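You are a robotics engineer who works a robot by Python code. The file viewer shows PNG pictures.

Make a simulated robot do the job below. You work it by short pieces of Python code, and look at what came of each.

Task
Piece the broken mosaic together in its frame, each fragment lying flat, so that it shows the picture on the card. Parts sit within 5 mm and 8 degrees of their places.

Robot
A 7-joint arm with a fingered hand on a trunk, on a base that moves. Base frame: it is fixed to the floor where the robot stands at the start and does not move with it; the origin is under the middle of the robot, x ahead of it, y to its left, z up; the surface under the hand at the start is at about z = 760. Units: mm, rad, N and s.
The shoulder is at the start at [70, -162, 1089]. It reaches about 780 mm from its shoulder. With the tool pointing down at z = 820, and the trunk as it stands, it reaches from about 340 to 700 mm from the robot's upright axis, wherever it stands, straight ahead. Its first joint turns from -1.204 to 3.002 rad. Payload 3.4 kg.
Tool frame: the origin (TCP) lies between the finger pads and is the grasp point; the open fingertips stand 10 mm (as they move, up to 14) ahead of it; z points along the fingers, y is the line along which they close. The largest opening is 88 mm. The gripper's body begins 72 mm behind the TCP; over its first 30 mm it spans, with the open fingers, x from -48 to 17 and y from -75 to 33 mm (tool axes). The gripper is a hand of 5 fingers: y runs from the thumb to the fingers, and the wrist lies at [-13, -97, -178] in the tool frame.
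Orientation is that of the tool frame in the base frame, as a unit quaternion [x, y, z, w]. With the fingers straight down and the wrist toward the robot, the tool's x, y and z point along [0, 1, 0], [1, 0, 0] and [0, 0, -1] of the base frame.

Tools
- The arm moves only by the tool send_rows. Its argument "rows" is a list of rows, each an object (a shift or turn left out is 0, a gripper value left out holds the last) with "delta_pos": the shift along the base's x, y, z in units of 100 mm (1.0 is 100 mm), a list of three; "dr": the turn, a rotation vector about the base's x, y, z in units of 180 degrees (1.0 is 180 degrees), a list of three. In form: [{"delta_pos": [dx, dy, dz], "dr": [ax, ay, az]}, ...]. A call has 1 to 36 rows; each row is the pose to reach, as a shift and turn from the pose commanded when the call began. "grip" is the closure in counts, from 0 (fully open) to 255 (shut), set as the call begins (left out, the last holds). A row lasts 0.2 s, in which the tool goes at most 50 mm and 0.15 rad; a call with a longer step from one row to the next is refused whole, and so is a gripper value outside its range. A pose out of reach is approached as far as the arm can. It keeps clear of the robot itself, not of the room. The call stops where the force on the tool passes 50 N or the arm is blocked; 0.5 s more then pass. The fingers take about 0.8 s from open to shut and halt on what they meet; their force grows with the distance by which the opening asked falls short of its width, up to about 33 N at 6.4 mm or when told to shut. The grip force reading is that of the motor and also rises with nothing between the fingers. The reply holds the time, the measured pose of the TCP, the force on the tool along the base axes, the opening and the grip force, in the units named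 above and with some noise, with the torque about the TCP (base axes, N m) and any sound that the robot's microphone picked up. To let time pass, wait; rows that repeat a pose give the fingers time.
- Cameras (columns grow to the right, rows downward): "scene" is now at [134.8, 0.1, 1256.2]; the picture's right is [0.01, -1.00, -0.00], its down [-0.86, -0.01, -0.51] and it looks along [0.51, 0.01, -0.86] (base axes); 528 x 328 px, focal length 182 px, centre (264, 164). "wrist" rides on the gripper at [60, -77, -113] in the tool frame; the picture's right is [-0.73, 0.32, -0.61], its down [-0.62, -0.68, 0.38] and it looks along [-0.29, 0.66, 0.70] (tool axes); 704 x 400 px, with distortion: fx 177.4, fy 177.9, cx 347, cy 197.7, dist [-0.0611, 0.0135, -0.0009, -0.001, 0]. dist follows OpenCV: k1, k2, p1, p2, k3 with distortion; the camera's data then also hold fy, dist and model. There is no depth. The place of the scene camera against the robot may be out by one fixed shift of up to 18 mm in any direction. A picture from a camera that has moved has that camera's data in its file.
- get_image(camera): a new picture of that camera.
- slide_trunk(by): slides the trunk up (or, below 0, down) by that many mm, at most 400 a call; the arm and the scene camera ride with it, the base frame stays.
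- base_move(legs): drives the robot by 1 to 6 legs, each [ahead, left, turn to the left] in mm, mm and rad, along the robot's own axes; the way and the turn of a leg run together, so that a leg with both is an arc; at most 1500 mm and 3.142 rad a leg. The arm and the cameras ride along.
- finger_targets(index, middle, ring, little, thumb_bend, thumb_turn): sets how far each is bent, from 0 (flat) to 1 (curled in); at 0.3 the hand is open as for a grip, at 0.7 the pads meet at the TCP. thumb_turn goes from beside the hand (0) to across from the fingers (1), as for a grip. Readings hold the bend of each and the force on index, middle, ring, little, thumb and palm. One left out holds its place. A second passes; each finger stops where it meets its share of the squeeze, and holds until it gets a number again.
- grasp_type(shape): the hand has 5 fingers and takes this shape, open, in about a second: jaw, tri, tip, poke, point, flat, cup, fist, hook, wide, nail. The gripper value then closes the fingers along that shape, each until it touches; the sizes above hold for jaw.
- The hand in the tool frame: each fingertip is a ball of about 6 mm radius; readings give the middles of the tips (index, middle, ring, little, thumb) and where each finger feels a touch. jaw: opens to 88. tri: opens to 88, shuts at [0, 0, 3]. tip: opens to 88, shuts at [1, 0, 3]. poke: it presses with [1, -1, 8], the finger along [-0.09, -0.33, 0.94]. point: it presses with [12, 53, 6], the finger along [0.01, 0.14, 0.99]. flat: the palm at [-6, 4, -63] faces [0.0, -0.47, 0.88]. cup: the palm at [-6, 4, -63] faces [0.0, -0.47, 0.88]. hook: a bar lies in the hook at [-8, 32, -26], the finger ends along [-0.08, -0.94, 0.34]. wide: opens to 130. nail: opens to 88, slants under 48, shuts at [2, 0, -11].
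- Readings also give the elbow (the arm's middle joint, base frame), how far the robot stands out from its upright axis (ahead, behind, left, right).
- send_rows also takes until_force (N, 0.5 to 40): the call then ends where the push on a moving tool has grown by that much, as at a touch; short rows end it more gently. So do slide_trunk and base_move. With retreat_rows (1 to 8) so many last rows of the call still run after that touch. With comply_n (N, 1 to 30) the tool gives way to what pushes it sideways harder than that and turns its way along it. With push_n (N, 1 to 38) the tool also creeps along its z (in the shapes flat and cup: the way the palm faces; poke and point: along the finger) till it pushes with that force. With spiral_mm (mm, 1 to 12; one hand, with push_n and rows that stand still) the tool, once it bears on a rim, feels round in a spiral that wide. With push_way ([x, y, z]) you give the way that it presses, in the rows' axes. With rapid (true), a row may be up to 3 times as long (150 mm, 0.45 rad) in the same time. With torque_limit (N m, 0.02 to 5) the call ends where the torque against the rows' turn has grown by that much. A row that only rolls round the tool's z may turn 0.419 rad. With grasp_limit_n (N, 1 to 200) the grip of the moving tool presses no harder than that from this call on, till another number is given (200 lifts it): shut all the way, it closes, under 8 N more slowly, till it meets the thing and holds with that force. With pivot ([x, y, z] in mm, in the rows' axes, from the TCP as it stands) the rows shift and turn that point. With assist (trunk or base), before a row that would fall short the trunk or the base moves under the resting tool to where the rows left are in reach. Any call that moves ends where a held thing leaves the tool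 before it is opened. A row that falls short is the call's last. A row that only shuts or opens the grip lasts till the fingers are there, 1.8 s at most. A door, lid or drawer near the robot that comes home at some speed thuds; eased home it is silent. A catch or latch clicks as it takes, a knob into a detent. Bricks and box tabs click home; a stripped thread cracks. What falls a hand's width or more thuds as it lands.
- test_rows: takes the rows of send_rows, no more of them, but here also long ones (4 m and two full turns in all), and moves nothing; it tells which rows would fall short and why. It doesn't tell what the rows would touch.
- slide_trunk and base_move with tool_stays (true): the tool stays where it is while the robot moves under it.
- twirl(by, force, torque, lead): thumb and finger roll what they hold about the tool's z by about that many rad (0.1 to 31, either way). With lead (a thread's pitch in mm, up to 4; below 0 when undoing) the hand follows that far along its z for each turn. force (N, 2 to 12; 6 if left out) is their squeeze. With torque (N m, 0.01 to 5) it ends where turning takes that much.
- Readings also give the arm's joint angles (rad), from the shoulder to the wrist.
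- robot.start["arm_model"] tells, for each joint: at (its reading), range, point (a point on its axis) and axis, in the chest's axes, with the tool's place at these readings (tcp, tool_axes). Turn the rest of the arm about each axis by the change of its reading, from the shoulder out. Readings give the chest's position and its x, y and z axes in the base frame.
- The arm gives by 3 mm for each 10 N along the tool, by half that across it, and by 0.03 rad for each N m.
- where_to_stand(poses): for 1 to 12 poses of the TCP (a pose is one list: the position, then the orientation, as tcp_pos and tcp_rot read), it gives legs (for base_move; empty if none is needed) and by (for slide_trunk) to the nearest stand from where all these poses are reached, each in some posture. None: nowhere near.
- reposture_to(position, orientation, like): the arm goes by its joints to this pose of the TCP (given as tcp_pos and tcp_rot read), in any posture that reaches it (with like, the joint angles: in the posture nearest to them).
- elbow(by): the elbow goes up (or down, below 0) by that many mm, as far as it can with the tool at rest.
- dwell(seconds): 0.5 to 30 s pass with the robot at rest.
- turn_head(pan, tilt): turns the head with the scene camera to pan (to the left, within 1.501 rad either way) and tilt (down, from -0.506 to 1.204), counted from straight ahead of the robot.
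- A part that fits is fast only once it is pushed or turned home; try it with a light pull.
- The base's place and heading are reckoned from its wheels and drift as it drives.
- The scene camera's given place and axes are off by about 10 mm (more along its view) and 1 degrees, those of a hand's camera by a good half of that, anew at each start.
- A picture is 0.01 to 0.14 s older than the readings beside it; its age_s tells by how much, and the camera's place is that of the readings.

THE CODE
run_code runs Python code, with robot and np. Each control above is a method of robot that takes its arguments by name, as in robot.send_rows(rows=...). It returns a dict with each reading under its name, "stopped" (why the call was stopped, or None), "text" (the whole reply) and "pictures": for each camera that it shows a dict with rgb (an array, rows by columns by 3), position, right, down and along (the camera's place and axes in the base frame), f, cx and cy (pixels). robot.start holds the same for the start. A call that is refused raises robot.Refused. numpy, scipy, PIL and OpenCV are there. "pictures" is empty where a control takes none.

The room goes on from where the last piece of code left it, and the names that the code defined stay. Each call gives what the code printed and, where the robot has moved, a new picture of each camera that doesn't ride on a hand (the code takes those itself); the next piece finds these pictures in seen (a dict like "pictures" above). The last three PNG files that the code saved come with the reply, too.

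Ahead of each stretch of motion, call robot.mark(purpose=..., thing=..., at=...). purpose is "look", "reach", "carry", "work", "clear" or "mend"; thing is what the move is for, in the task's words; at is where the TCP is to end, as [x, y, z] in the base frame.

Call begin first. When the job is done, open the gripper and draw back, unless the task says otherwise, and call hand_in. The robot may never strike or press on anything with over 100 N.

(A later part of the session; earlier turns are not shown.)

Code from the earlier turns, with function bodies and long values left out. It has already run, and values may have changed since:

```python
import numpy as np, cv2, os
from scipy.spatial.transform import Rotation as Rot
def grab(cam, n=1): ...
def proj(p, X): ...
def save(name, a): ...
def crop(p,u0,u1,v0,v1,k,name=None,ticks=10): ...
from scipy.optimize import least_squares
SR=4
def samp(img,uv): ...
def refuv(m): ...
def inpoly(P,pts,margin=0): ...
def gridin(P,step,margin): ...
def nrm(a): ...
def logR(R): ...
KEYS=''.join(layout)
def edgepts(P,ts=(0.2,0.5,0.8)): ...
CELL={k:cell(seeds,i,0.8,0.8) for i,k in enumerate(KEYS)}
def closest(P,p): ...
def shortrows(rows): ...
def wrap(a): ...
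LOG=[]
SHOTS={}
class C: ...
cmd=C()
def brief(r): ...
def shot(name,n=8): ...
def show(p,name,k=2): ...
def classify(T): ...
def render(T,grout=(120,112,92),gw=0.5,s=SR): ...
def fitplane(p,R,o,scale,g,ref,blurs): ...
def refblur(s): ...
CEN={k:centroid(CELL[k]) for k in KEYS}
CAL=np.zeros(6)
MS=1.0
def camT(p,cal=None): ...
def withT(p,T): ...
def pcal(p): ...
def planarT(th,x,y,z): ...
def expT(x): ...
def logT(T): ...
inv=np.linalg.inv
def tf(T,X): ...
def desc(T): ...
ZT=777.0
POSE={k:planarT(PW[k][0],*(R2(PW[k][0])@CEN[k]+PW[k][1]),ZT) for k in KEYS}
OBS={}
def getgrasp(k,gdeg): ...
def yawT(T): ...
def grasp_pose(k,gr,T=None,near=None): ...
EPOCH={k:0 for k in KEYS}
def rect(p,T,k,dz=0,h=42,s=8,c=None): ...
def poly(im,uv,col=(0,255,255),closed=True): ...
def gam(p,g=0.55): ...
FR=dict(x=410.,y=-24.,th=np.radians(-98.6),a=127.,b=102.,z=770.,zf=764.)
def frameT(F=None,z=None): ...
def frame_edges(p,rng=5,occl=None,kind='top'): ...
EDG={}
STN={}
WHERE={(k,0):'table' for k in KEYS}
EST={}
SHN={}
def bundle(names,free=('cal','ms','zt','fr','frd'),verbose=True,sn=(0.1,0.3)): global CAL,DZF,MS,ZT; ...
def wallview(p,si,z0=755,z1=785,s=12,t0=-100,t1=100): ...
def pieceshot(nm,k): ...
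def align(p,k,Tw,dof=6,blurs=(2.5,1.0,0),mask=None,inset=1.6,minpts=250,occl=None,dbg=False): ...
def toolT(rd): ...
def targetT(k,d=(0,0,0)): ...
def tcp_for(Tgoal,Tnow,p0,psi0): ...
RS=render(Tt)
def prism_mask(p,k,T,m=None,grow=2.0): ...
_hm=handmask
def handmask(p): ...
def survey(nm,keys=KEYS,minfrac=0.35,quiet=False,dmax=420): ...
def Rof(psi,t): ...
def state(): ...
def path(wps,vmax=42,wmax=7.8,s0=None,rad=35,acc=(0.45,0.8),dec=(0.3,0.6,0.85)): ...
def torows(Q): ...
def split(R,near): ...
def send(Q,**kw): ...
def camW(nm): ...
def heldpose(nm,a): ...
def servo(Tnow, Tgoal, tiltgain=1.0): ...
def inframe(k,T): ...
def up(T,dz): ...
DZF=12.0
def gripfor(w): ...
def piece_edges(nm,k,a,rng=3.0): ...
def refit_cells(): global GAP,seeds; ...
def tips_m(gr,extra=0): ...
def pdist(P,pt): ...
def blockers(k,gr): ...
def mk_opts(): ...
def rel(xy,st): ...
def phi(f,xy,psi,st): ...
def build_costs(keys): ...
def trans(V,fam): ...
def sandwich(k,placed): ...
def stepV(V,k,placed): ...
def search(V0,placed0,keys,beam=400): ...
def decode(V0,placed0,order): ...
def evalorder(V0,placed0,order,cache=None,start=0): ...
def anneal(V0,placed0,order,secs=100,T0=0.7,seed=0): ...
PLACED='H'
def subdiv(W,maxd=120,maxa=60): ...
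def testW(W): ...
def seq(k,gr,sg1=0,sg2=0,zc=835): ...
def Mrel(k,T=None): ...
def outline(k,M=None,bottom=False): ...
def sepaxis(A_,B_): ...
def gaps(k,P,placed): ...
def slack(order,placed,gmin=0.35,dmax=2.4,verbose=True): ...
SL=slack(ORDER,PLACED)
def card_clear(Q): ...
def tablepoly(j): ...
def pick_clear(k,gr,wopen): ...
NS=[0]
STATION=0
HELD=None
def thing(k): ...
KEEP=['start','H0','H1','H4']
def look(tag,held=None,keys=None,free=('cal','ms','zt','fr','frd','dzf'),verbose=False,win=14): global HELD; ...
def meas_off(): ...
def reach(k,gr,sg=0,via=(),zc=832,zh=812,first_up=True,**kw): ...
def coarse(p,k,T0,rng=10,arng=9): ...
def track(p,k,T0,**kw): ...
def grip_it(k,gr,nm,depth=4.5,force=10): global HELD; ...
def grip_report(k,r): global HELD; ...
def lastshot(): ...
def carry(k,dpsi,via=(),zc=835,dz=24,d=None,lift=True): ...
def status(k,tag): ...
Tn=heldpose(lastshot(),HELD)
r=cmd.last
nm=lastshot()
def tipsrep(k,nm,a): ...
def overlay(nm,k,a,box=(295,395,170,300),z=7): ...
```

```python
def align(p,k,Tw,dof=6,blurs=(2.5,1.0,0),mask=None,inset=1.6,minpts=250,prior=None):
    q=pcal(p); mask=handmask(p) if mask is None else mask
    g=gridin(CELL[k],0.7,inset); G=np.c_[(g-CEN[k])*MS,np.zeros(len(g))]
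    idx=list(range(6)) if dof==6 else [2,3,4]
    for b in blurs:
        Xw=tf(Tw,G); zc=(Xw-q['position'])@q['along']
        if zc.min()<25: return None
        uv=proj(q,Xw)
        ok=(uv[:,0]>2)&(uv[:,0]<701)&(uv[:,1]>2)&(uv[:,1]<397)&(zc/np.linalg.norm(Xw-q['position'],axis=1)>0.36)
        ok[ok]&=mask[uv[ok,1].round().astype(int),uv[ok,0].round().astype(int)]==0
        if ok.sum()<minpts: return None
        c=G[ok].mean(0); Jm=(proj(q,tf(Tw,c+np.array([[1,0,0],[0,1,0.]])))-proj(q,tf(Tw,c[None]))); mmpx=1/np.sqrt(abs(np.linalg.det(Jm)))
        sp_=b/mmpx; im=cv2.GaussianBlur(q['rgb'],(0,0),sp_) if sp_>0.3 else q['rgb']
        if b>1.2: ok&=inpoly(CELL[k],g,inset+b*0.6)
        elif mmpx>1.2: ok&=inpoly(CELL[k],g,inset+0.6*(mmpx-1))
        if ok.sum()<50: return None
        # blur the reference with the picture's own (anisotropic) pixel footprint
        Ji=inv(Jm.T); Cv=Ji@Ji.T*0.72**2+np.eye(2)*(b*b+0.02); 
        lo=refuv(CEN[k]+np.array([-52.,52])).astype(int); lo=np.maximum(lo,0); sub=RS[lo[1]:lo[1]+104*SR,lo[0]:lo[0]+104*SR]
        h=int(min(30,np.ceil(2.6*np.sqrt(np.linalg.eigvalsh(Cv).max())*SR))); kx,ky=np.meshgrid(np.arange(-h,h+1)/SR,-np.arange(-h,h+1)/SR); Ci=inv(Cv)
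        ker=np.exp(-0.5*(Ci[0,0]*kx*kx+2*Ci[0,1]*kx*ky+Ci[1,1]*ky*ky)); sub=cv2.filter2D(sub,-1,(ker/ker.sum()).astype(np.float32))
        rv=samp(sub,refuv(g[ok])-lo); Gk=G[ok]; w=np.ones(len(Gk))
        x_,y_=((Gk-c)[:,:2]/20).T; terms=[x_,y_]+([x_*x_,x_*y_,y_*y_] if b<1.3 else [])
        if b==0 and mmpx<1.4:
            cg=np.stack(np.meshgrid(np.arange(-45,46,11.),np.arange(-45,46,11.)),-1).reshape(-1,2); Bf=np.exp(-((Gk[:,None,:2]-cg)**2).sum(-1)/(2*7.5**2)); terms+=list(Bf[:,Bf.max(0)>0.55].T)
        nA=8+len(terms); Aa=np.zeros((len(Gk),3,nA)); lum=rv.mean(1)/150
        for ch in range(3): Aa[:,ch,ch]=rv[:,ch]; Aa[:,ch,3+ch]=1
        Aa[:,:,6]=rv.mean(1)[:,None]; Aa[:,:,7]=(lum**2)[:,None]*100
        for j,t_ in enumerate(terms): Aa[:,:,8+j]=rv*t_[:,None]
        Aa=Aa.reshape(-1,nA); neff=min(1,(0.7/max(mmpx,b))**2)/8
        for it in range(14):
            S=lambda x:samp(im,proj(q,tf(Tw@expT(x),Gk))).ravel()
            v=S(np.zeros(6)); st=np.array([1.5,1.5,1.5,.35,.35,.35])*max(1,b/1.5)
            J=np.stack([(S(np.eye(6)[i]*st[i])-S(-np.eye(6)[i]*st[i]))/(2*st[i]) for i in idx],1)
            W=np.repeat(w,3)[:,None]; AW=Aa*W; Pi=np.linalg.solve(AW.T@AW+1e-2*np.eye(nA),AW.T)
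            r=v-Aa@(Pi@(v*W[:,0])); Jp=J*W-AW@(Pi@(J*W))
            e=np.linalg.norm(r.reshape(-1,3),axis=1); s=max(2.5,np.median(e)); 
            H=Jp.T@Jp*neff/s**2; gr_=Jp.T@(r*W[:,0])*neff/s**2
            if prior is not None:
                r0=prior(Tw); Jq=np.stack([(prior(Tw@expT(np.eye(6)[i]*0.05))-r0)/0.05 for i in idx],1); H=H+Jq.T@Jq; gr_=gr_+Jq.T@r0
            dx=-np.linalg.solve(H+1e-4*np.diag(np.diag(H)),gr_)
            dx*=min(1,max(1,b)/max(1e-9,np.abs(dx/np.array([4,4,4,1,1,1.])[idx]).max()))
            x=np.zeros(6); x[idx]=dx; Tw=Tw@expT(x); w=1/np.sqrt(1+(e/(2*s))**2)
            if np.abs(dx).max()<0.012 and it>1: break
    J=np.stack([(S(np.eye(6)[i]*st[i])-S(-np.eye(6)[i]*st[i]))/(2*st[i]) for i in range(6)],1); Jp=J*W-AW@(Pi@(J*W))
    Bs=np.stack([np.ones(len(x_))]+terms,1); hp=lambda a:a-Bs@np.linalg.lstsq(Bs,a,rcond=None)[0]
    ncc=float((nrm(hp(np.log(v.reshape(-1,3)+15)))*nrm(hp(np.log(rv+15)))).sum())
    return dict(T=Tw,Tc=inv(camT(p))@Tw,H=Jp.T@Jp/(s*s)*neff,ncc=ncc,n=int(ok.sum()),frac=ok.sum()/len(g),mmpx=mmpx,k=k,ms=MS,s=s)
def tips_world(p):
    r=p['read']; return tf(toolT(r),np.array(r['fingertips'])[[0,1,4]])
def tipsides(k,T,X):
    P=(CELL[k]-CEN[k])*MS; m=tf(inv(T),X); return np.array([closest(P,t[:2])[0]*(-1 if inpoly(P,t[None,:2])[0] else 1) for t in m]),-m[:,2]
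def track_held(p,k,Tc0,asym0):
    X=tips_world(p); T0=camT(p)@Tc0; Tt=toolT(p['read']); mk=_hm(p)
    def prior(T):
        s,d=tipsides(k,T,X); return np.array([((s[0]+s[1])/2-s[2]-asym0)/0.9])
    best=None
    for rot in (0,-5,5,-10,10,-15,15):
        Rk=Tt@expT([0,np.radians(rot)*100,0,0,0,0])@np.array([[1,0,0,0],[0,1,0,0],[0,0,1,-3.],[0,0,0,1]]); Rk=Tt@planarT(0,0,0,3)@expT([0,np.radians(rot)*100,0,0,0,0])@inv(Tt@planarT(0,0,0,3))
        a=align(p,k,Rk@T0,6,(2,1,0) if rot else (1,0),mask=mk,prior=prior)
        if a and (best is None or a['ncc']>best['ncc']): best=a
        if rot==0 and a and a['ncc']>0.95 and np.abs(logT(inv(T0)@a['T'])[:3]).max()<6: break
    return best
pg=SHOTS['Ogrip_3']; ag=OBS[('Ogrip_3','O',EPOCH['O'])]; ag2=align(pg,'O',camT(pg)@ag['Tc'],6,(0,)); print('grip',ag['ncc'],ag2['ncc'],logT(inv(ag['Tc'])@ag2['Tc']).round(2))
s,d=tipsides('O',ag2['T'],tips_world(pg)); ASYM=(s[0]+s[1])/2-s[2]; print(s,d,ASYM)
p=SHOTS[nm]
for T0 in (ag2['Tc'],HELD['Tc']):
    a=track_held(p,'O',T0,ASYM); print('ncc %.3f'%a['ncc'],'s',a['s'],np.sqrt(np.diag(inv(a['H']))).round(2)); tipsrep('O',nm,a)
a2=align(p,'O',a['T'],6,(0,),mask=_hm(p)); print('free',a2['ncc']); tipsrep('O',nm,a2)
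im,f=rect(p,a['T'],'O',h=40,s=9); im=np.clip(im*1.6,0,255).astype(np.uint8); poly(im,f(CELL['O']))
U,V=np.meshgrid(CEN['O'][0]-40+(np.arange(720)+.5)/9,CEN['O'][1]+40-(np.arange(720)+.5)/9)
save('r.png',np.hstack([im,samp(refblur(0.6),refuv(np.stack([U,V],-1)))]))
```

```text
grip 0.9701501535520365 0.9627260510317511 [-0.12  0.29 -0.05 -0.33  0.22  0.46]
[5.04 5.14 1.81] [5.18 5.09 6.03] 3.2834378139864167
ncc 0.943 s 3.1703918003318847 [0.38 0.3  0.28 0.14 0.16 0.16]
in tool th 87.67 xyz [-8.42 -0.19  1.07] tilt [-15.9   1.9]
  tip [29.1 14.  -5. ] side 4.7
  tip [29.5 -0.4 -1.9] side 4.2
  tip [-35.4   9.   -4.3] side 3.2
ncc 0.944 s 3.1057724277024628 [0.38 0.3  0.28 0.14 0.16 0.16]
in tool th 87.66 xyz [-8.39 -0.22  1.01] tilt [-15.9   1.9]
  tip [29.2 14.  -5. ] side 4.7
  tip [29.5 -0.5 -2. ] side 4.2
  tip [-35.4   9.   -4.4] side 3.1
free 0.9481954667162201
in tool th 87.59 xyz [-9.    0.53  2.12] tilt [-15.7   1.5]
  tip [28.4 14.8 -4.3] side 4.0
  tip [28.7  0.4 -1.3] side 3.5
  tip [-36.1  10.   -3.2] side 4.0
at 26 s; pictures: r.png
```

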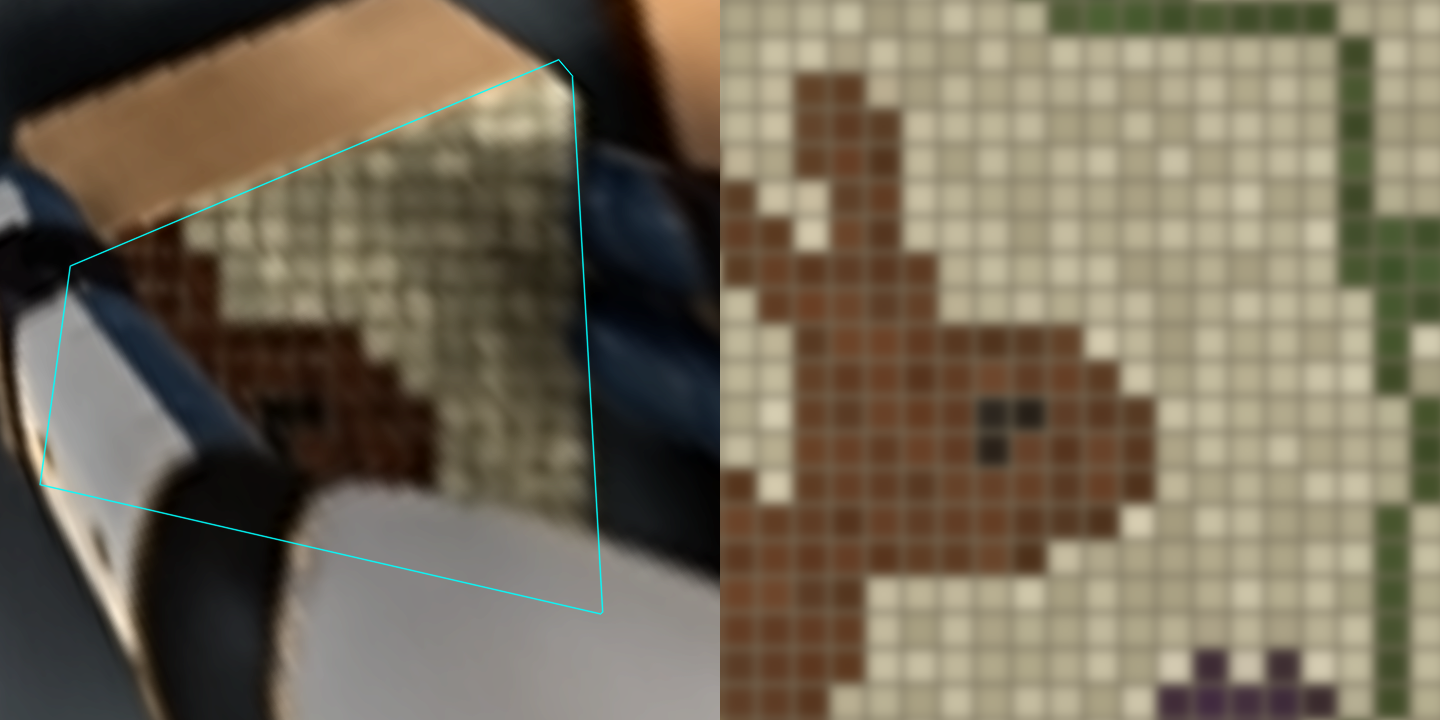

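```python
HELD=a; Tn=heldpose(nm,HELD); print(inframe('O',Tn))
for tg in (1.0,0.75,0.5,0.25,0):
    g=servo(Tn,up(targetT('O',(*SL['O']['d'],0)),2),tg); print(tg,g.round(1),shortrows(torows(path([g],vmax=12,wmax=4)))[1][:150])
```

```text
d=(-4.68, -5.73) turn 1.92 dz 20.33 tilt [  2.  -16.1]
1.0 [ 431.5  -88.5  793.  -101.     1.    16.4] every row is in reach
0.75 [ 431.5  -88.5  793.6 -101.     0.9   12.4] every row is in reach
0.5 [ 431.5  -88.5  794.2 -100.9    0.8    8.3] every row is in reach
0.25 [ 431.4  -88.5  794.8 -100.9    0.6    4.3] every row is in reach
0 [ 431.3  -88.5  795.4 -100.9    0.5    0.2] every row is in reach
at 26 s; pictures: scene
```

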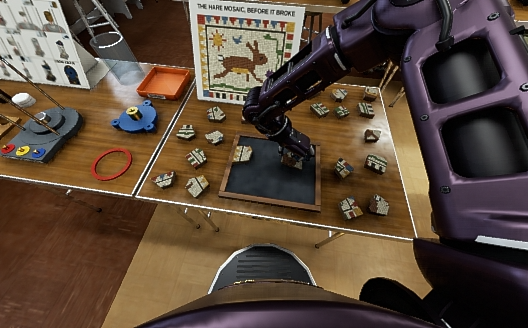

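```python
def look(tag,held=None,keys=None,free=('cal','ms','zt','fr','frd','dzf'),verbose=False,win=12):
    global HELD
    NS[0]+=1; nm='%s_%d'%(tag,NS[0]); p=shot(nm); STN[nm]=STATION; ex=np.zeros((400,704),np.uint8); a=None
    if held:
        a=track_held(p,held,HELD['Tc'],ASYM); s,d=tipsides(held,a['T'],tips_world(p))
        print('held ncc %.2f moved'%a['ncc'],logT(inv(HELD['Tc'])@a['Tc']).round(2),'tips side',s.round(1),'depth',d.round(1)); HELD=a; prism_mask(p,held,a['T'],ex)
    p['extra']=ex
    ks=[k for k in (KEYS if keys is None else keys) if k!=held]
    o=survey(nm,ks,quiet=True,minfrac=0.4)
    ex2=ex.copy()
    for j in PLACED: prism_mask(p,j,POSE[j],ex2,1.0)
    p['extra']=ex2; EDG[nm]=frame_edges(p,3); p['extra']=ex
    names=list(SHOTS); names=[n for n in names if n in KEEP or n in names[-win:]]
    bundle(names,free=free,verbose=verbose,sn=(0.1,0.6)); print('   ',nm,'edges',len(EDG[nm]),'shot corr',SHN[nm].round(2))
    return nm,o
g=servo(Tn,up(targetT('O',(*SL['O']['d'],0)),2.5),1.0)
r=send(path([g],vmax=10,wmax=5,acc=(0.6,),dec=(0.5,)))
Tn=status('O','low'); KEEP.append(lastshot()); print(r['finger forces'],r['fingertips'],r['bend'])
save('r.png',overlay(lastshot(),'O',HELD))
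```

```text
t27.2 stop: None tcp [428.1 -89.9 793.2] yaw -100.58 tilt [-15.91   1.61] | cmd [431.5 -88.5 793.5] -100.97 | F [0.7, 0.6, 0.9] w 50.5 gf 10.2 q [ 1.88 -0.02 -2.56  1.48 -0.96  1.41 -0.44]
held ncc 0.94 moved [ 0.98 -0.35  0.5   0.53 -1.09 -0.87] tips side [5.8 5.3 2.2] depth [ 2.8 -0.5  1.9]
Olow_5 seen P0.98 Q0.97 R0.98 
    Olow_5 edges 39 shot corr [-0.12  0.08 -0.02  0.11 -0.   -0.34]
O d=(0.76, -2.15) turn 0.54 dz 2.10 tilt [ 0.4 -0.9] gaps(bottom) {}
[3.8, 4.5, 0.0, 0.0, 8.9, 0.0] [[7.6, 28.3, 2.6], [-7.1, 29.2, 3.7], [-21.2, -4.1, -54.1], [-30.8, -5.4, -59.2], [0.0, -36.0, 1.9]] [0.5, 0.49, 1.0, 1.0, 0.45, 0.99]
at 27 s; pictures: scene, r.png
```

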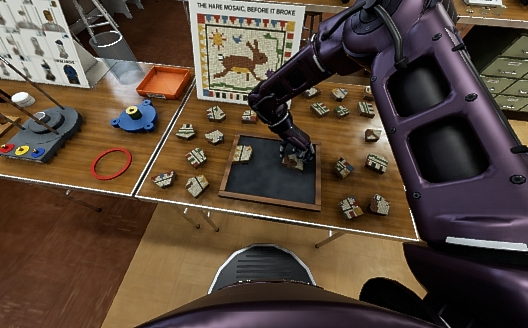

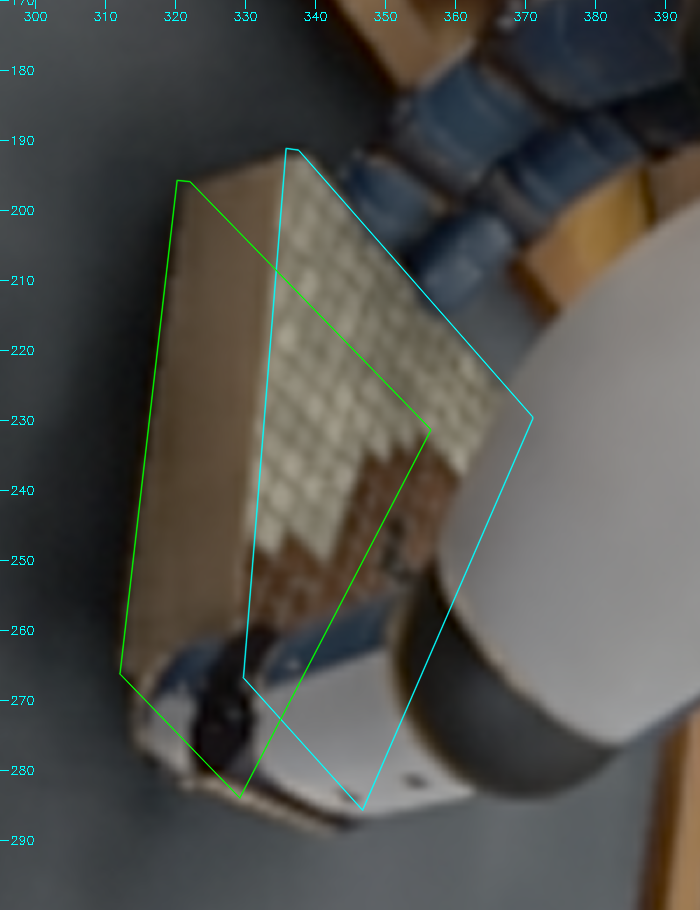

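```python
print(CAL.round(2),ZT,DZF,FR)
g=servo(Tn,up(targetT('O',(*SL['O']['d'],0)),0),0.5); g1_=g.copy(); g1_[2]+=1.5; g2=g.copy(); g2[2]-=0.6
r=send(np.array([g1_,g1_,g2,g2])); print(r.get('mean force'))
Tn=status('O','down')
```

```text
[-0.92 -0.28  0.2   2.27  1.84  1.76] 778.2180280829032 12.004369727006443 {'x': np.float64(406.26771658664836), 'y': np.float64(-27.126449108853702), 'th': np.float64(-1.7269043189414595), 'a': np.float64(125.85967050045736), 'b': np.float64(100.97822431096272), 'z': np.float64(776.6186752694047), 'zf': 770.0}
t27.5 stop: None tcp [428.2 -90.  793.2] yaw -100.58 tilt [-15.91   1.61] | cmd [433.8 -87.7 790.8] -101.53 | F [0.7, 0.4, 0.9] w 52.1 gf 10.2 q [ 1.88 -0.02 -2.56  1.48 -0.96  1.41 -0.44]
   !! ['out of reach, approached as far as the arm can: row 1 (row 1: joint 3, 6 at its end (1 is at the shoulder); short by 4.0 mm and 0.017 rad)']
None
held ncc 0.95 moved [-0.75  0.43  0.59  0.67 -0.93 -0.39] tips side [5.6 5.3 2. ] depth [ 2.2 -1.7  2.5]
Odown_6 seen P0.98 Q0.97 R0.98 
    Odown_6 edges 39 shot corr [-0.11  0.07 -0.01  0.07 -0.09 -0.36]
O d=(1.25, -2.76) turn 0.84 dz 1.84 tilt [ 0.6 -0.5] gaps(bottom) {}
at 28 s; pictures: scene
```

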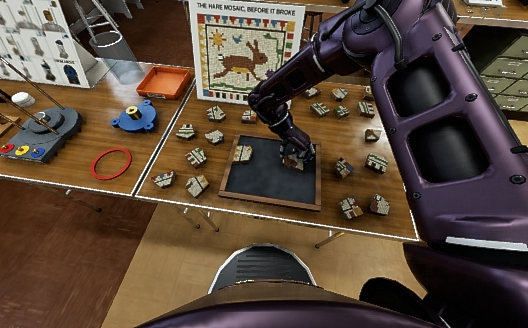

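```python
nm=lastshot(); p=SHOTS[nm]; T0=camT(p)@HELD['Tc']; cpos=camT(p)[:3,3]; dirv=(T0[:3,3]-cpos)/np.linalg.norm(T0[:3,3]-cpos); mk=_hm(p)
for dd in (-6,-4,-2,0,2,4,6,8):
    T=T0.copy(); T[:3,3]+=dirv*dd; rng_=np.linalg.norm(T[:3,3]-cpos)
    pr=lambda T:np.array([(np.linalg.norm(T[:3,3]-cpos)-rng_)/0.02])
    for i in range(3): a=align(p,'O',T,6,(0,),mask=mk,prior=pr); T=a['T']
    s,d=tipsides('O',T,tips_world(p)); print(dd,'ncc %.4f s %.2f'%(a['ncc'],a['s']),inframe('O',heldpose(nm,a)),s.round(1),d.round(1))
print(cmd.last['text'])
```

```text
-6 ncc 0.9073 s 4.07 d=(-1.88, 0.97) turn 0.04 dz 5.47 tilt [ 2.  -1.4] [ 8.6  8.4 -1.9] [5.5 1.3 7.2]
-4 ncc 0.9301 s 3.85 d=(-0.85, -0.26) turn 0.30 dz 4.27 tilt [ 1.5 -1.1] [ 7.6  7.4 -0.6] [4.5 0.5 5.8]
-2 ncc 0.9441 s 3.61 d=(0.18, -1.49) turn 0.55 dz 3.08 tilt [ 1.1 -0.7] [6.7 6.4 0.6] [ 3.5 -0.5  4.3]
0 ncc 0.9500 s 3.48 d=(1.22, -2.72) turn 0.82 dz 1.89 tilt [ 0.7 -0.4] [5.7 5.5 1.8] [ 2.5 -1.4  2.8]
2 ncc 0.9451 s 3.49 d=(2.25, -3.95) turn 1.03 dz 0.70 tilt [ 0.3 -0.1] [4.8 4.5 3.1] [ 1.5 -2.3  1.4]
4 ncc 0.9385 s 3.56 d=(3.28, -5.18) turn 1.30 dz -0.50 tilt [-0.2  0.2] [4.  3.6 4.5] [ 0.4 -3.3 -0.2]
6 ncc 0.9262 s 3.88 d=(4.30, -6.43) turn 1.53 dz -1.69 tilt [-0.7  0.4] [3.1 2.7 6.1] [-0.7 -4.3 -1.7]
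8 ncc 0.9095 s 4.13 d=(5.31, -7.68) turn 1.79 dz -2.88 tilt [-1.1  0.7] [2.3 1.9 7.7] [-1.8 -5.3 -3.3]
time_s: 27.5
tcp_pos: [428.2, -90.0, 793.2]
tcp_rot: [0.986, -0.093, -0.141, -0.001]
contact_force: [0.7, 0.4, 0.9]
ft_torque: [0.04, -0.03, -0.04]
width: 52.1
grasp_force: 10.2
shape: tri
bend: [0.49, 0.49, 1.0, 1.0, 0.44, 1.0]
finger forces: [3.7, 4.3, 0.0, 0.0, 9.0, 0.0]
fingertips: [[7.6, 28.3, 2.6], [-8.2, 29.7, 3.3], [-21.2, -4.1, -54.1], [-30.8, -5.4, -59.2], [-1.0, -35.5, 3.1]]
touch: [[7.6, 23.2, 3.6], [-8.7, 25.4, 4.2], -, -, [-0.8, -31.6, 2.3]]
joint angles: [1.876, -0.021, -2.557, 1.48, -0.956, 1.414, -0.436]
elbow: [370.9, -137.9, 1155.8]
out of reach, approached as far as the arm can: row 1 (row 1: joint 3, 6 at its end (1 is at the shoulder); short by 4.0 mm and 0.017 rad)
joints allow a turn about the tool's z of: [0.0, -2.269]
trunk travel left (down, up): [-573.0, 367.0]
robot x, y, heading: [0.6, 1.4, 0.004]
stands out: [558.0, 261.0, 261.0, 261.0]
chest position: [0.3, -0.8, 1085.2]
chest axes: [[1.0, 0.0, -0.001], [0.0, 1.0, 0.0007], [0.001, -0.0007, 1.0]]
head pan, tilt: [0.012, 1.04]
at 28 s; pictures: none, as the robot has not moved
```

```python
def resync():
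    r=cmd.last; cmd.p=np.array(r['tcp_pos'],float); cmd.psi,cmd.t=split(toolT(r)[:3,:3],cmd.psi)
def send(Q,**kw):
    r=robot.send_rows(rows=torows(Q),**kw); q=Q[-1]
    cmd.p=np.array(q[:3],float); cmd.psi=float(q[3]); cmd.t=np.array(q[4:6],float); cmd.last=r
    if r['stopped'] or 'out of reach' in r['text']: resync()
    brief(r); return r
resync()
Tn=heldpose(nm,HELD)
for red in (0,1.5,3,4.5,6,8):
    Tg=up(targetT('O',(*SL['O']['d'],0)),0.3+red*0.5); Tg[:3,:3]=Rot.from_rotvec([0,-np.radians(red),0]).as_matrix()@Tg[:3,:3]
    g=servo(Tn,Tg,1.0); print(red,g.round(1),shortrows(torows([(state()+g)/2,g,g+[2,0,-1.5,-1,0,0]]))[1][:130])
```

```text
0 [ 431.2  -88.9  791.6 -101.7    1.3   16.7] would fall short: row 3 (row 3: joint 3, 6 at its end (1 is at the shoulder); short by 4.0 mm and 0.035 rad; the last pose is in r
1.5 [ 431.1  -88.9  792.6 -101.7    1.3   15.2] every row is in reach
3 [ 431.1  -88.9  793.6 -101.7    1.3   13.7] every row is in reach
4.5 [ 431.1  -88.9  794.6 -101.6    1.3   12.2] every row is in reach
6 [ 431.   -88.9  795.6 -101.6    1.3   10.7] every row is in reach
8 [ 430.9  -88.9  797.  -101.6    1.3    8.7] every row is in reach
at 28 s; pictures: scene
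```

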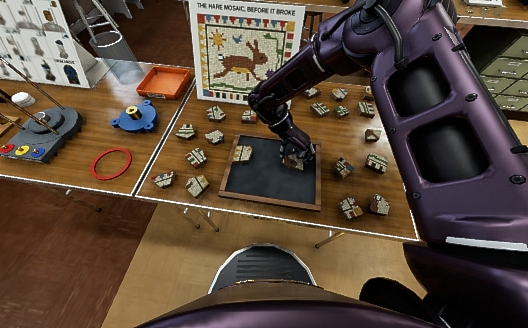

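```python
Tg=up(targetT('O',(-0.4,-0.5,0)),0.9); Tg[:3,:3]=Rot.from_rotvec([0,-np.radians(2),0]).as_matrix()@Tg[:3,:3]
g=servo(Tn,Tg,1.0); m_=g.copy(); m_[2]+=1.2; m_[:2]=0.8*g[:2]+0.2*cmd.p[:2]
r=send(np.array([m_,g,g])); print(r.get('mean force'))
Tn=status('O','down')
```

```text
t28.3 stop: None tcp [429.6 -89.1 792.3] yaw -101.60 tilt [-14.26   1.36] | cmd [430.6 -88.9 792.5] -101.68 | F [-2.1, -0.6, 2.8] w 50.8 gf 9.7 q [ 1.88 -0.03 -2.56  1.48 -0.96  1.4  -0.4 ]
None
held ncc 0.94 moved [-1.87  1.26  1.4  -0.55  0.64  2.02] tips side [5.4 4.9 2.8] depth [5.7 2.  6.2]
Odown_7 seen P0.98 Q0.97 R0.98 
    Odown_7 edges 27 shot corr [-0.08 -0.08  0.13 -1.09  0.03  0.18]
O d=(0.34, -1.56) turn 0.72 dz 3.01 tilt [ 1.1 -0.9] gaps(bottom) {}
at 28 s; pictures: scene
```

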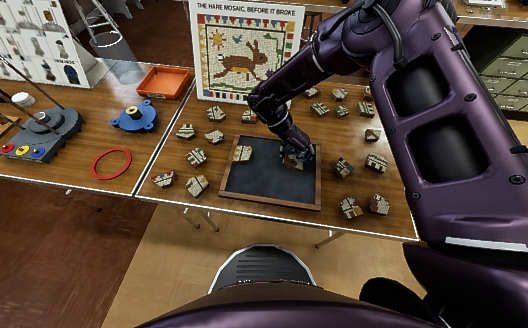

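```python
def imshift(n1,n2,box):
    u0,u1,v0,v1=box; f=lambda n:(lambda a:a-cv2.GaussianBlur(a,(0,0),4))(np.log(SHOTS[n]['rgb'].mean(2)+10).astype(np.float32))
    a,b=f(n1),f(n2); m=np.zeros(a.shape,np.uint8); m[v0:v1,u0:u1]=1
    W=np.eye(2,3,dtype=np.float32); cc,W=cv2.findTransformECC(a[v0:v1,u0:u1].copy(),b[v0-8:v1+8,u0-8:u1+8].copy(),np.array([[1,0,8],[0,1,8]],np.float32),cv2.MOTION_TRANSLATION,(3,100,1e-6),None,1)
    return round(cc,2),(W[:,2]-8).round(2)
for a_,b_ in (('Oover_4','Olow_5'),('Olow_5','Odown_6'),('Odown_6','Odown_7')):
    print(a_,b_,[imshift(a_,b_,bx) for bx in ((331,352,232,256),(334,346,200,222),(345,362,222,246))])
print(cmd.last['text'])
nm=lastshot(); p=SHOTS[nm]; im=np.ascontiguousarray(np.clip(cv2.resize(gam(p,0.7)['rgb'],None,fx=2,fy=2,interpolation=cv2.INTER_CUBIC),0,255).astype(np.uint8)); q=withT(p,camW(nm))
def drawframe(im,q,k=2):
    for z,col in((FR['z'],(0,255,255)),(ZT-18+DZF,(255,0,255))):
        R_=np.array([[1,1],[-1,1],[-1,-1],[1,-1]])*[FR['a'],FR['b']]; X=tf(frameT(z=z),np.c_[edgepts(R_,np.linspace(0,1,40)),np.zeros(160)]); d=X-q['position']; ok=(d@q['along'])/np.linalg.norm(d,axis=1)>0.35
        for uv in proj(q,X[ok]): cv2.circle(im,tuple(((uv+0.5)*k-0.5).round().astype(int)),1,col,-1)
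drawframe(im,q); save('w.png',im)
crop(seen['scene'],215,335,120,215,10,'s.png')
```

```text
Oover_4 Olow_5 [(0.93, array([0.13, 0.31], dtype=float32)), (0.83, array([0.38, 0.18], dtype=float32)), (0.87, array([0.08, 0.44], dtype=float32))]
Olow_5 Odown_6 [(0.96, array([0.53, 0.01], dtype=float32)), (0.96, array([0.28, 0.3 ], dtype=float32)), (0.95, array([ 0.37, -0.02], dtype=float32))]
Odown_6 Odown_7 [(0.96, array([1.45, 0.08], dtype=float32)), (0.91, array([0.53, 0.17], dtype=float32)), (0.94, array([ 1.45, -0.29], dtype=float32))]
time_s: 28.3
tcp_pos: [429.6, -89.1, 792.3]
tcp_rot: [0.987, -0.102, -0.126, 0.001]
contact_force: [-2.1, -0.6, 2.8]
ft_torque: [-0.01, 0.03, -0.01]
width: 50.8
grasp_force: 9.7
shape: tri
bend: [0.49, 0.49, 1.0, 1.0, 0.45, 1.0]
finger forces: [4.3, 5.1, 0.1, 0.0, 8.8, 0.1]
fingertips: [[7.6, 28.3, 2.6], [-7.8, 29.7, 3.0], [-21.2, -4.1, -54.1], [-30.8, -5.4, -59.2], [-1.6, -35.9, 2.5]]
touch: [[6.5, 25.5, 2.6], [-8.3, 25.6, 3.7], -, -, [-2.1, -32.8, 2.3]]
joint angles: [1.878, -0.026, -2.56, 1.484, -0.958, 1.403, -0.401]
elbow: [368.6, -137.8, 1155.4]
joints allow a turn about the tool's z of: [0.0, -2.269]
trunk travel left (down, up): [-573.0, 367.0]
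robot x, y, heading: [0.6, 1.4, 0.004]
stands out: [558.0, 261.0, 261.0, 261.0]
chest position: [0.5, -0.3, 1085.5]
chest axes: [[1.0, -0.0001, -0.0005], [0.0001, 1.0, 0.0008], [0.0005, -0.0008, 1.0]]
head pan, tilt: [0.012, 1.04]
at 28 s; pictures: w.png, s.png
```

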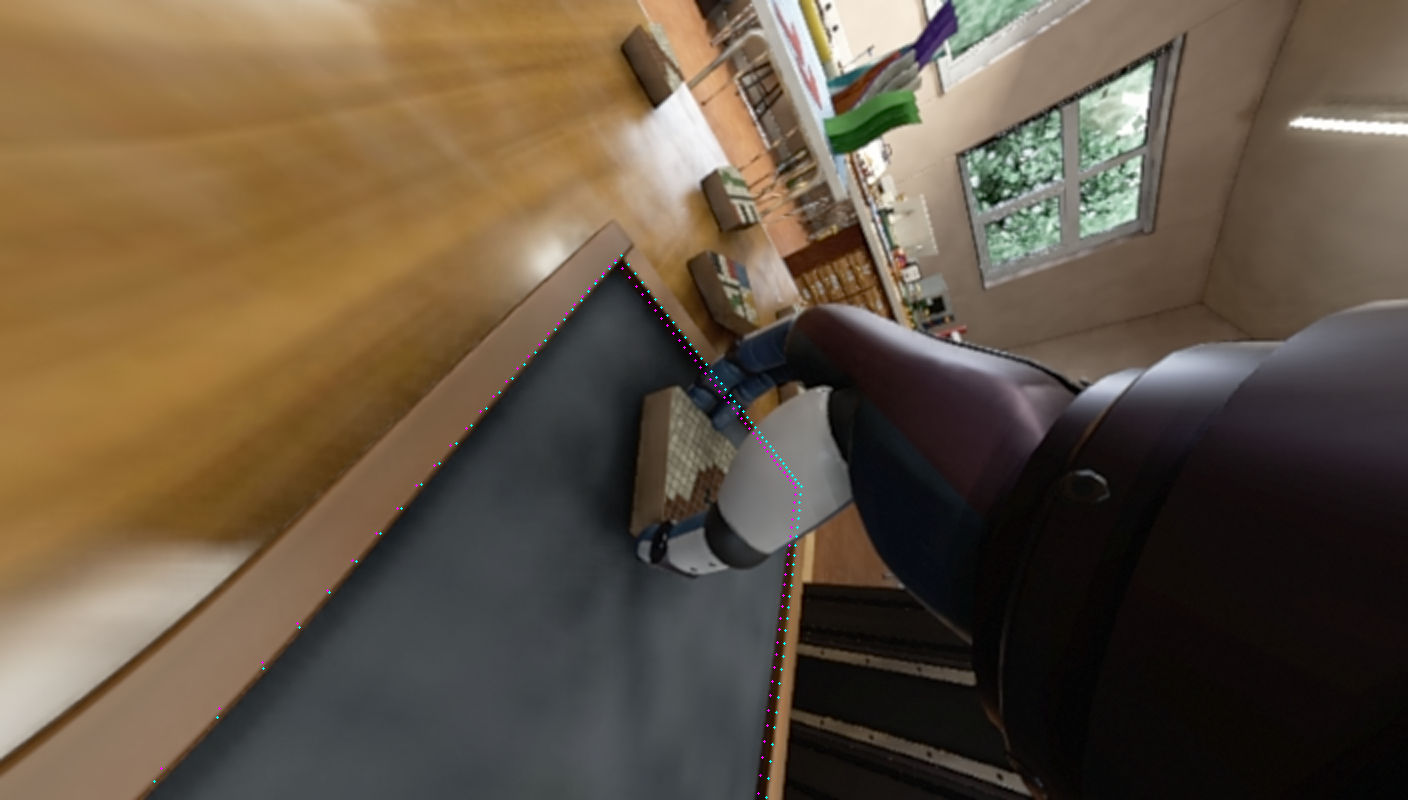

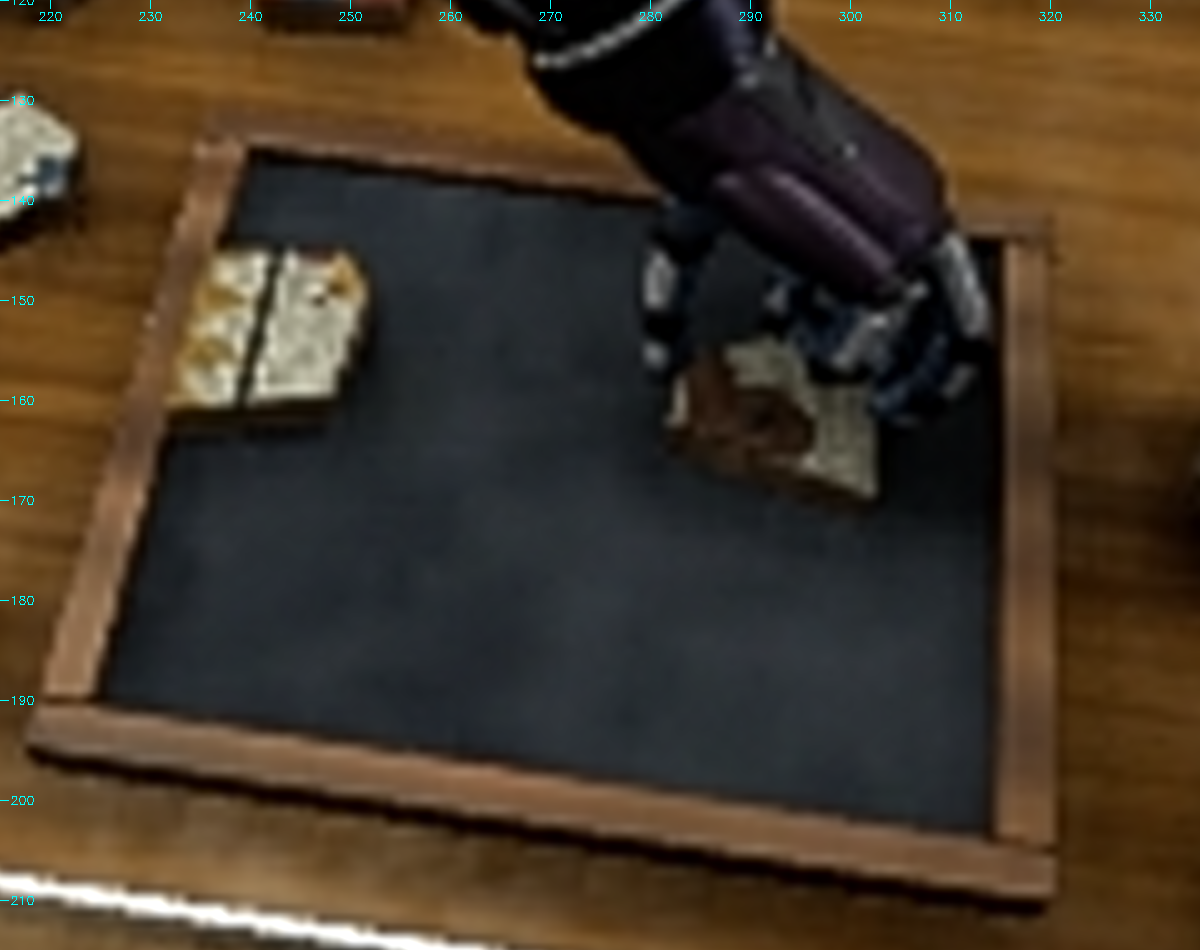

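```python
def pcal(p): return withT(p,p['Tfix'] if 'Tfix' in p else camT(p))
_camT=camT
def camT(p,cal=None): return p['Tfix'] if 'Tfix' in p else _camT(p,cal)
def sceneshot():
    s=grab('scene',4); s.pop('all'); im=np.zeros((400,704,3),np.float32); im[:328,:528]=s['rgb']; s['rgb']=im
    s['mask']=np.ones((400,704),np.uint8); s['mask'][2:326,2:526]=0; s['T0']=_camT(s,np.zeros(6)); s['Tfix']=s['T0']@expT(SCAL); return s
SCAL=np.zeros(6)
def scene_register(s,keys,verbose=True):
    global SCAL
    for rep in range(2):
        ob={}
        for k in keys:
            a=align(s,k,POSE[k],3,(4,2.5,0) if rep==0 else (0,),mask=s['mask'])
            if a and a['ncc']>0.85 and a['frac']>0.6: ob[k]=a
        P3=[];uv=[];q=pcal(s)
        for k,a in ob.items():
            G=np.array([[8,0,0],[-4,7,0],[-4,-7,0.]]); P3.append(tf(POSE[k],G)); uv.append(proj(q,tf(a['T'],G)))
        P3=np.vstack(P3); uv=np.vstack(uv)
        sol=least_squares(lambda x:np.r_[(proj(withT(s,s['T0']@expT(x)),P3)-uv).ravel()/0.15,x/[2,2,2,15,15,15]],SCAL,loss='soft_l1'); SCAL=sol.x; s['Tfix']=s['T0']@expT(SCAL)
    if verbose: print('scene from',''.join(ob),SCAL.round(2),'rms px %.2f'%(sol.fun[:-6].std()*0.15))
    return ob
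SS=sceneshot(); ob=scene_register(SS,[k for k in KEYS if k!='O' and (k,EPOCH[k]) in EST])
a=align(SS,'H',POSE['H'],3,(0,),mask=SS['mask']); print('H',a['ncc'],inframe('H',a['T']))
mk=SS['mask'].copy(); cv2.fillPoly(mk,[np.array([(293,148),(294,157),(302,159),(304,165),(315,160),(315,145)],np.int32)],1); cv2.fillPoly(mk,[np.array([(277,140),(286,140),(284,159),(277,159)],np.int32)],1)
for dz in (0,3):
    a=align(SS,'O',up(targetT('O',(0.3,-1.5,0)),dz),3,(2.5,0),mask=mk); print('O',dz,a['ncc'],inframe('O',a['T']))
a=align(SS,'O',a['T'],6,(0,0),mask=mk,prior=lambda T:np.array([(T[2,3]-ZT-DZF-2.5)/1.0])); print('O',a['ncc'],inframe('O',a['T']))
```

```text
scene from JFAHDLGPEQCRM [-0.3   2.    1.04 -7.33  0.11 -0.75] rms px 0.04
H 0.9045085021573945 d=(0.21, 0.09) turn 0.25 dz 0.00 tilt [0. 0.]
O 0 0.9182437951190803 d=(3.25, -4.07) turn 0.86 dz 0.00 tilt [0. 0.]
O 3 0.921788748542725 d=(2.97, -5.90) turn 0.86 dz 3.00 tilt [0. 0.]
O 0.9209915879159885 d=(3.12, -5.87) turn 1.07 dz 2.49 tilt [4.1 6.3]
at 28 s; pictures: none, as the robot has not moved
```

```python
Tb=Tn.copy(); HELD_O=dict(HELD)
robot.mark(purpose='mend',thing=thing('O'),at=[float(v) for v in cmd.p])
r=send(np.array([state()]),grip=gripfor(76))
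EPOCH['O']+=1; WHERE[('O',EPOCH['O'])]='frame'; POSE['O']=targetT('O',(2,-3,0.8)); PLACED='HO'
nm,o=look('Ofree'); p=SHOTS[nm]
print('wrist free',inframe('O',heldpose(nm,o['O'])),'| on floor',inframe('O',POSE['O']))
print([imshift('Odown_7',nm,bx) for bx in ((331,352,232,256),(334,346,200,222),(345,362,222,246))],camW('Odown_7')[:3,3],camW(nm)[:3,3])
SS=sceneshot(); ob=scene_register(SS,[k for k in KEYS if k!='O' and (k,EPOCH[k]) in EST])
a=align(SS,'O',POSE['O'],3,(2.5,0),mask=mk); print('scene',a['ncc'],inframe('O',a['T']))
save('r.png',np.hstack([overlay('Odown_7','O',HELD_O),overlay(nm,'O',o['O'])]))
```

```text
t30.7 stop: None tcp [431.1 -88.7 792.6] yaw -101.60 tilt [-14.37   1.37] | cmd [430.6 -88.9 792.5] -101.68 | F [0.3, -0.6, 0.3] w 75.3 gf 0.0 q [ 1.88 -0.03 -2.56  1.48 -0.96  1.4  -0.4 ]
Ofree_8 seen O0.94 P0.98 Q0.97 R0.98 
    Ofree_8 edges 36 shot corr [ 0.    0.04  0.05 -0.99 -0.51  0.53]
wrist free d=(0.66, -1.80) turn 0.35 dz 0.46 tilt [ 0.4 -0.4] | on floor d=(1.02, -2.22) turn 0.45 dz 0.00 tilt [0. 0.]
[(0.97, array([-1.17, -0.18], dtype=float32)), (0.9, array([-0.74, -0.09], dtype=float32)), (0.95, array([-1.03, -0.02], dtype=float32))] [526.3  -28.49 885.75] [527.01 -28.   886.08]
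scene from JFAHDLGPEQCRM [-0.31  2.08  1.05 -8.11 -0.17 -0.93] rms px 0.05
scene 0.8977106164952835 d=(2.38, -3.76) turn -0.59 dz 0.00 tilt [0. 0.]
at 31 s; pictures: scene, r.png
```

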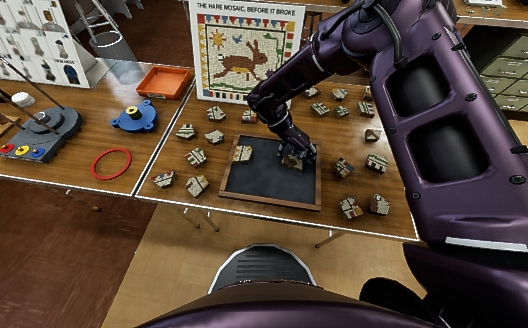

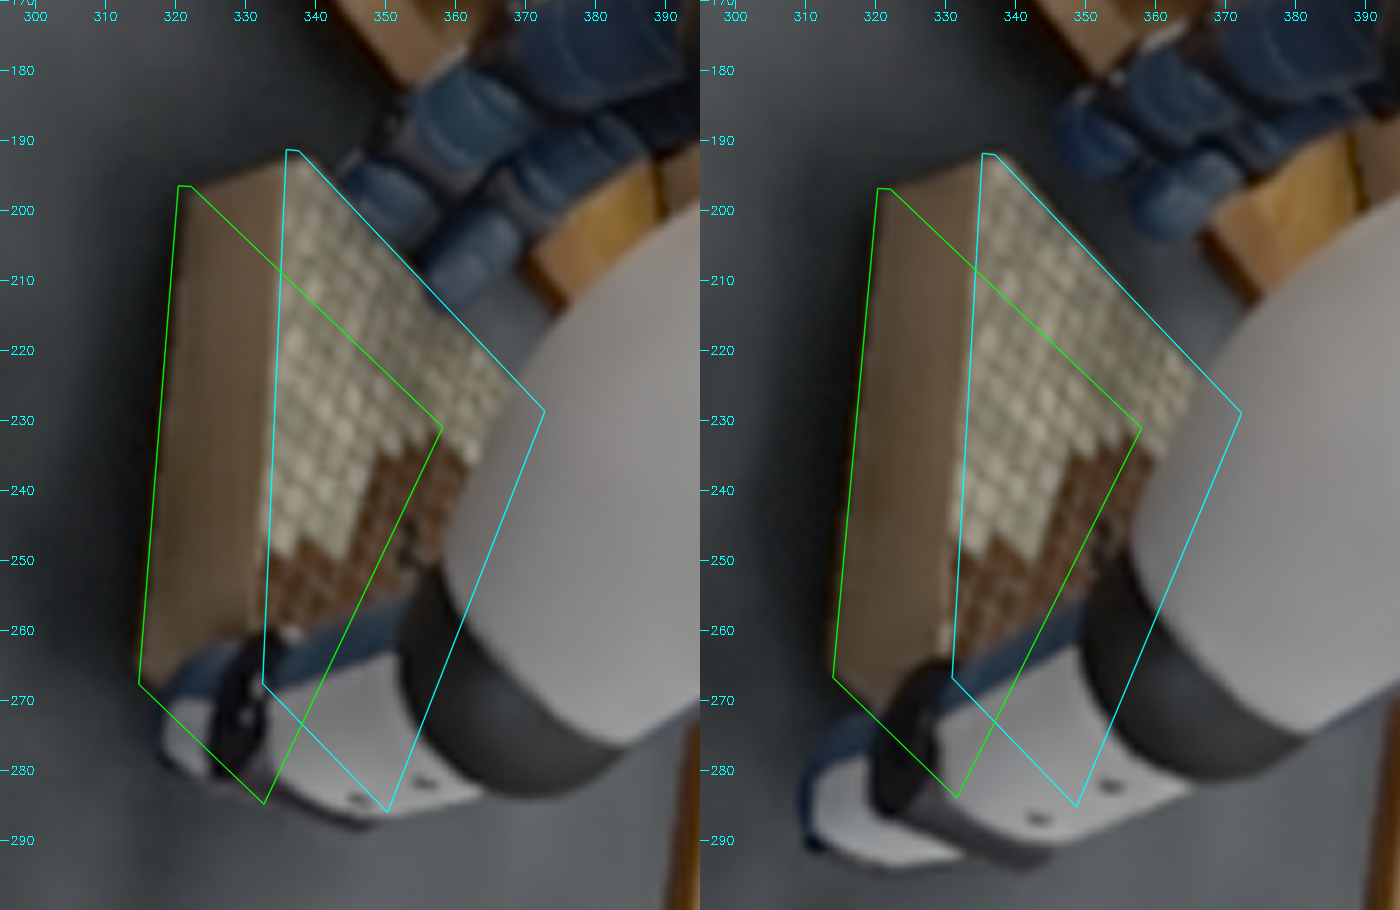

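```python
X=[]
for n_,p in SHOTS.items():
    T=inv(toolT(p['read']))@camT(p,np.zeros(6)); X.append(T); print(n_,T[:3,3].round(1),(logR(np.ascontiguousarray(X[0][:3,:3].T@T[:3,:3]))*100).round(2),'corr',SHN[n_].round(2))
TTC=np.eye(4); TTC[:3,:3]=Rot.from_matrix([x[:3,:3] for x in X]).mean().as_matrix(); TTC[:3,3]=np.median([x[:3,3] for x in X],0); print(TTC)
def toolcam(): return TTC@expT(CAL)
def tips_world(p): return tf(camT(p)@inv(toolcam()),np.array(p['read']['fingertips'])[[0,1,4]])
for n_,k,e in (('H3','H',1),('Ogrip_3','O',2)):
    a=OBS[(n_,k,e)]; print(n_,desc(toolcam()@a['Tc']),[v.round(1) for v in tipsides(k,camT(SHOTS[n_])@a['Tc'],tips_world(SHOTS[n_]))])
p=SHOTS['H1']; q=withT(p,toolcam()); print(proj(q,np.array(p['read']['fingertips'])[[0,1,4]]).round(1),'seen (350.8,191.0) (361.8,200.3)')
```

```text
start [  60.8  -75.9 -111.9] [0. 0. 0.] corr [ 0.03 -0.   -0.08 -0.05  0.67 -1.66]
H0 [  59.7  -77.8 -113. ] [-0.05 -0.06  0.3 ] corr [ 0.03 -0.01  0.05  0.16 -0.08  0.72]
H1 [  58.4  -77.9 -111.9] [ 0.11 -0.23  0.39] corr [ 0.08  0.06 -0.22  0.8  -0.48 -0.3 ]
H2 [  59.1  -78.4 -112.5] [-0.07 -0.16  0.06] corr [ 0.09 -0.07 -0.03  0.51 -0.93  0.49]
H3 [  59.1  -78.7 -112.4] [ 0.08 -0.08  0.06] corr [ 0.11 -0.12 -0.04  0.75 -1.    0.53]
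H4 [  59.7  -77.1 -113.3] [0.08 0.02 0.08] corr [-0.03 -0.09  0.13 -0.09  0.54  0.39]
H5 [  58.9  -77.5 -113. ] [0.11 0.01 0.09] corr [ 0.05 -0.09  0.13 -0.23 -0.61 -0.51]
H6 [  59.9  -80.3 -112. ] [ 0.04 -0.11  0.18] corr [ 0.1   0.06  0.03  0.97 -0.01  0.46]
H7 [  59.9  -80.5 -112. ] [ 0.09 -0.02  0.36] corr [ 0.1   0.07  0.03  0.92 -0.05  0.52]
H8 [  59.1  -77.5 -114.3] [0.05 0.24 0.37] corr [-0.   -0.17 -0.07 -0.82 -0.08  0.34]
Ohov_1 [  59.8  -77.5 -112.9] [0.23 0.05 0.15] corr [-0.1   0.04 -0.11  0.09  0.24 -0.79]
Ogrip_2 [  58.3  -78.3 -112.6] [ 0.04 -0.13  0.15] corr [-0.04  0.06 -0.06 -0.25 -0.52 -0.1 ]
Ogrip_3 [  58.3  -78.3 -112.7] [ 0.03 -0.16  0.14] corr [-0.04  0.06 -0.06 -0.21 -0.57 -0.03]
Oover_4 [  60.3  -75.9 -113.5] [-0.08  0.45  0.08] corr [ 0.05 -0.11  0.11 -0.14  1.08  0.57]
Olow_5 [  60.1  -77.4 -112.5] [ 0.06 -0.09  0.33] corr [-0.09  0.08 -0.03  0.48  0.09 -0.05]
Odown_6 [  60.   -77.4 -112.5] [ 0.08 -0.15  0.38] corr [-0.1   0.08 -0.02  0.4   0.09 -0.24]
Odown_7 [  58.8  -76.1 -113.5] [-0.05  0.23 -0.08] corr [-0.07 -0.08  0.14 -0.97  0.24  0.16]
Ofree_8 [  57.5  -76.8 -113.5] [-0.02 -0.05  0.05] corr [ 0.    0.04  0.05 -0.99 -0.51  0.53]
[[  -0.73   -0.62   -0.29   59.39]
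 [   0.32   -0.68    0.66  -77.53]
 [  -0.61    0.38    0.7  -112.64]
 [   0.      0.      0.      1.  ]]
H3 th -168.86 xyz [-6.32 -3.25 -2.57] tilt [-0.6 -0.3] [array([6.3, 4.7, 3. ]), array([6.1, 5.9, 5.9])]
Ogrip_3 th 89.59 xyz [-3.95 -0.73 -2.56] tilt [-0.3  0.3] [array([4.4, 4.5, 2.2]), array([5.9, 5.8, 6.5])]
[[350.3 189.9]
 [361.3 199.4]
 [321.4 275.8]] seen (350.8,191.0) (361.8,200.3)
at 31 s; pictures: none, as the robot has not moved
```

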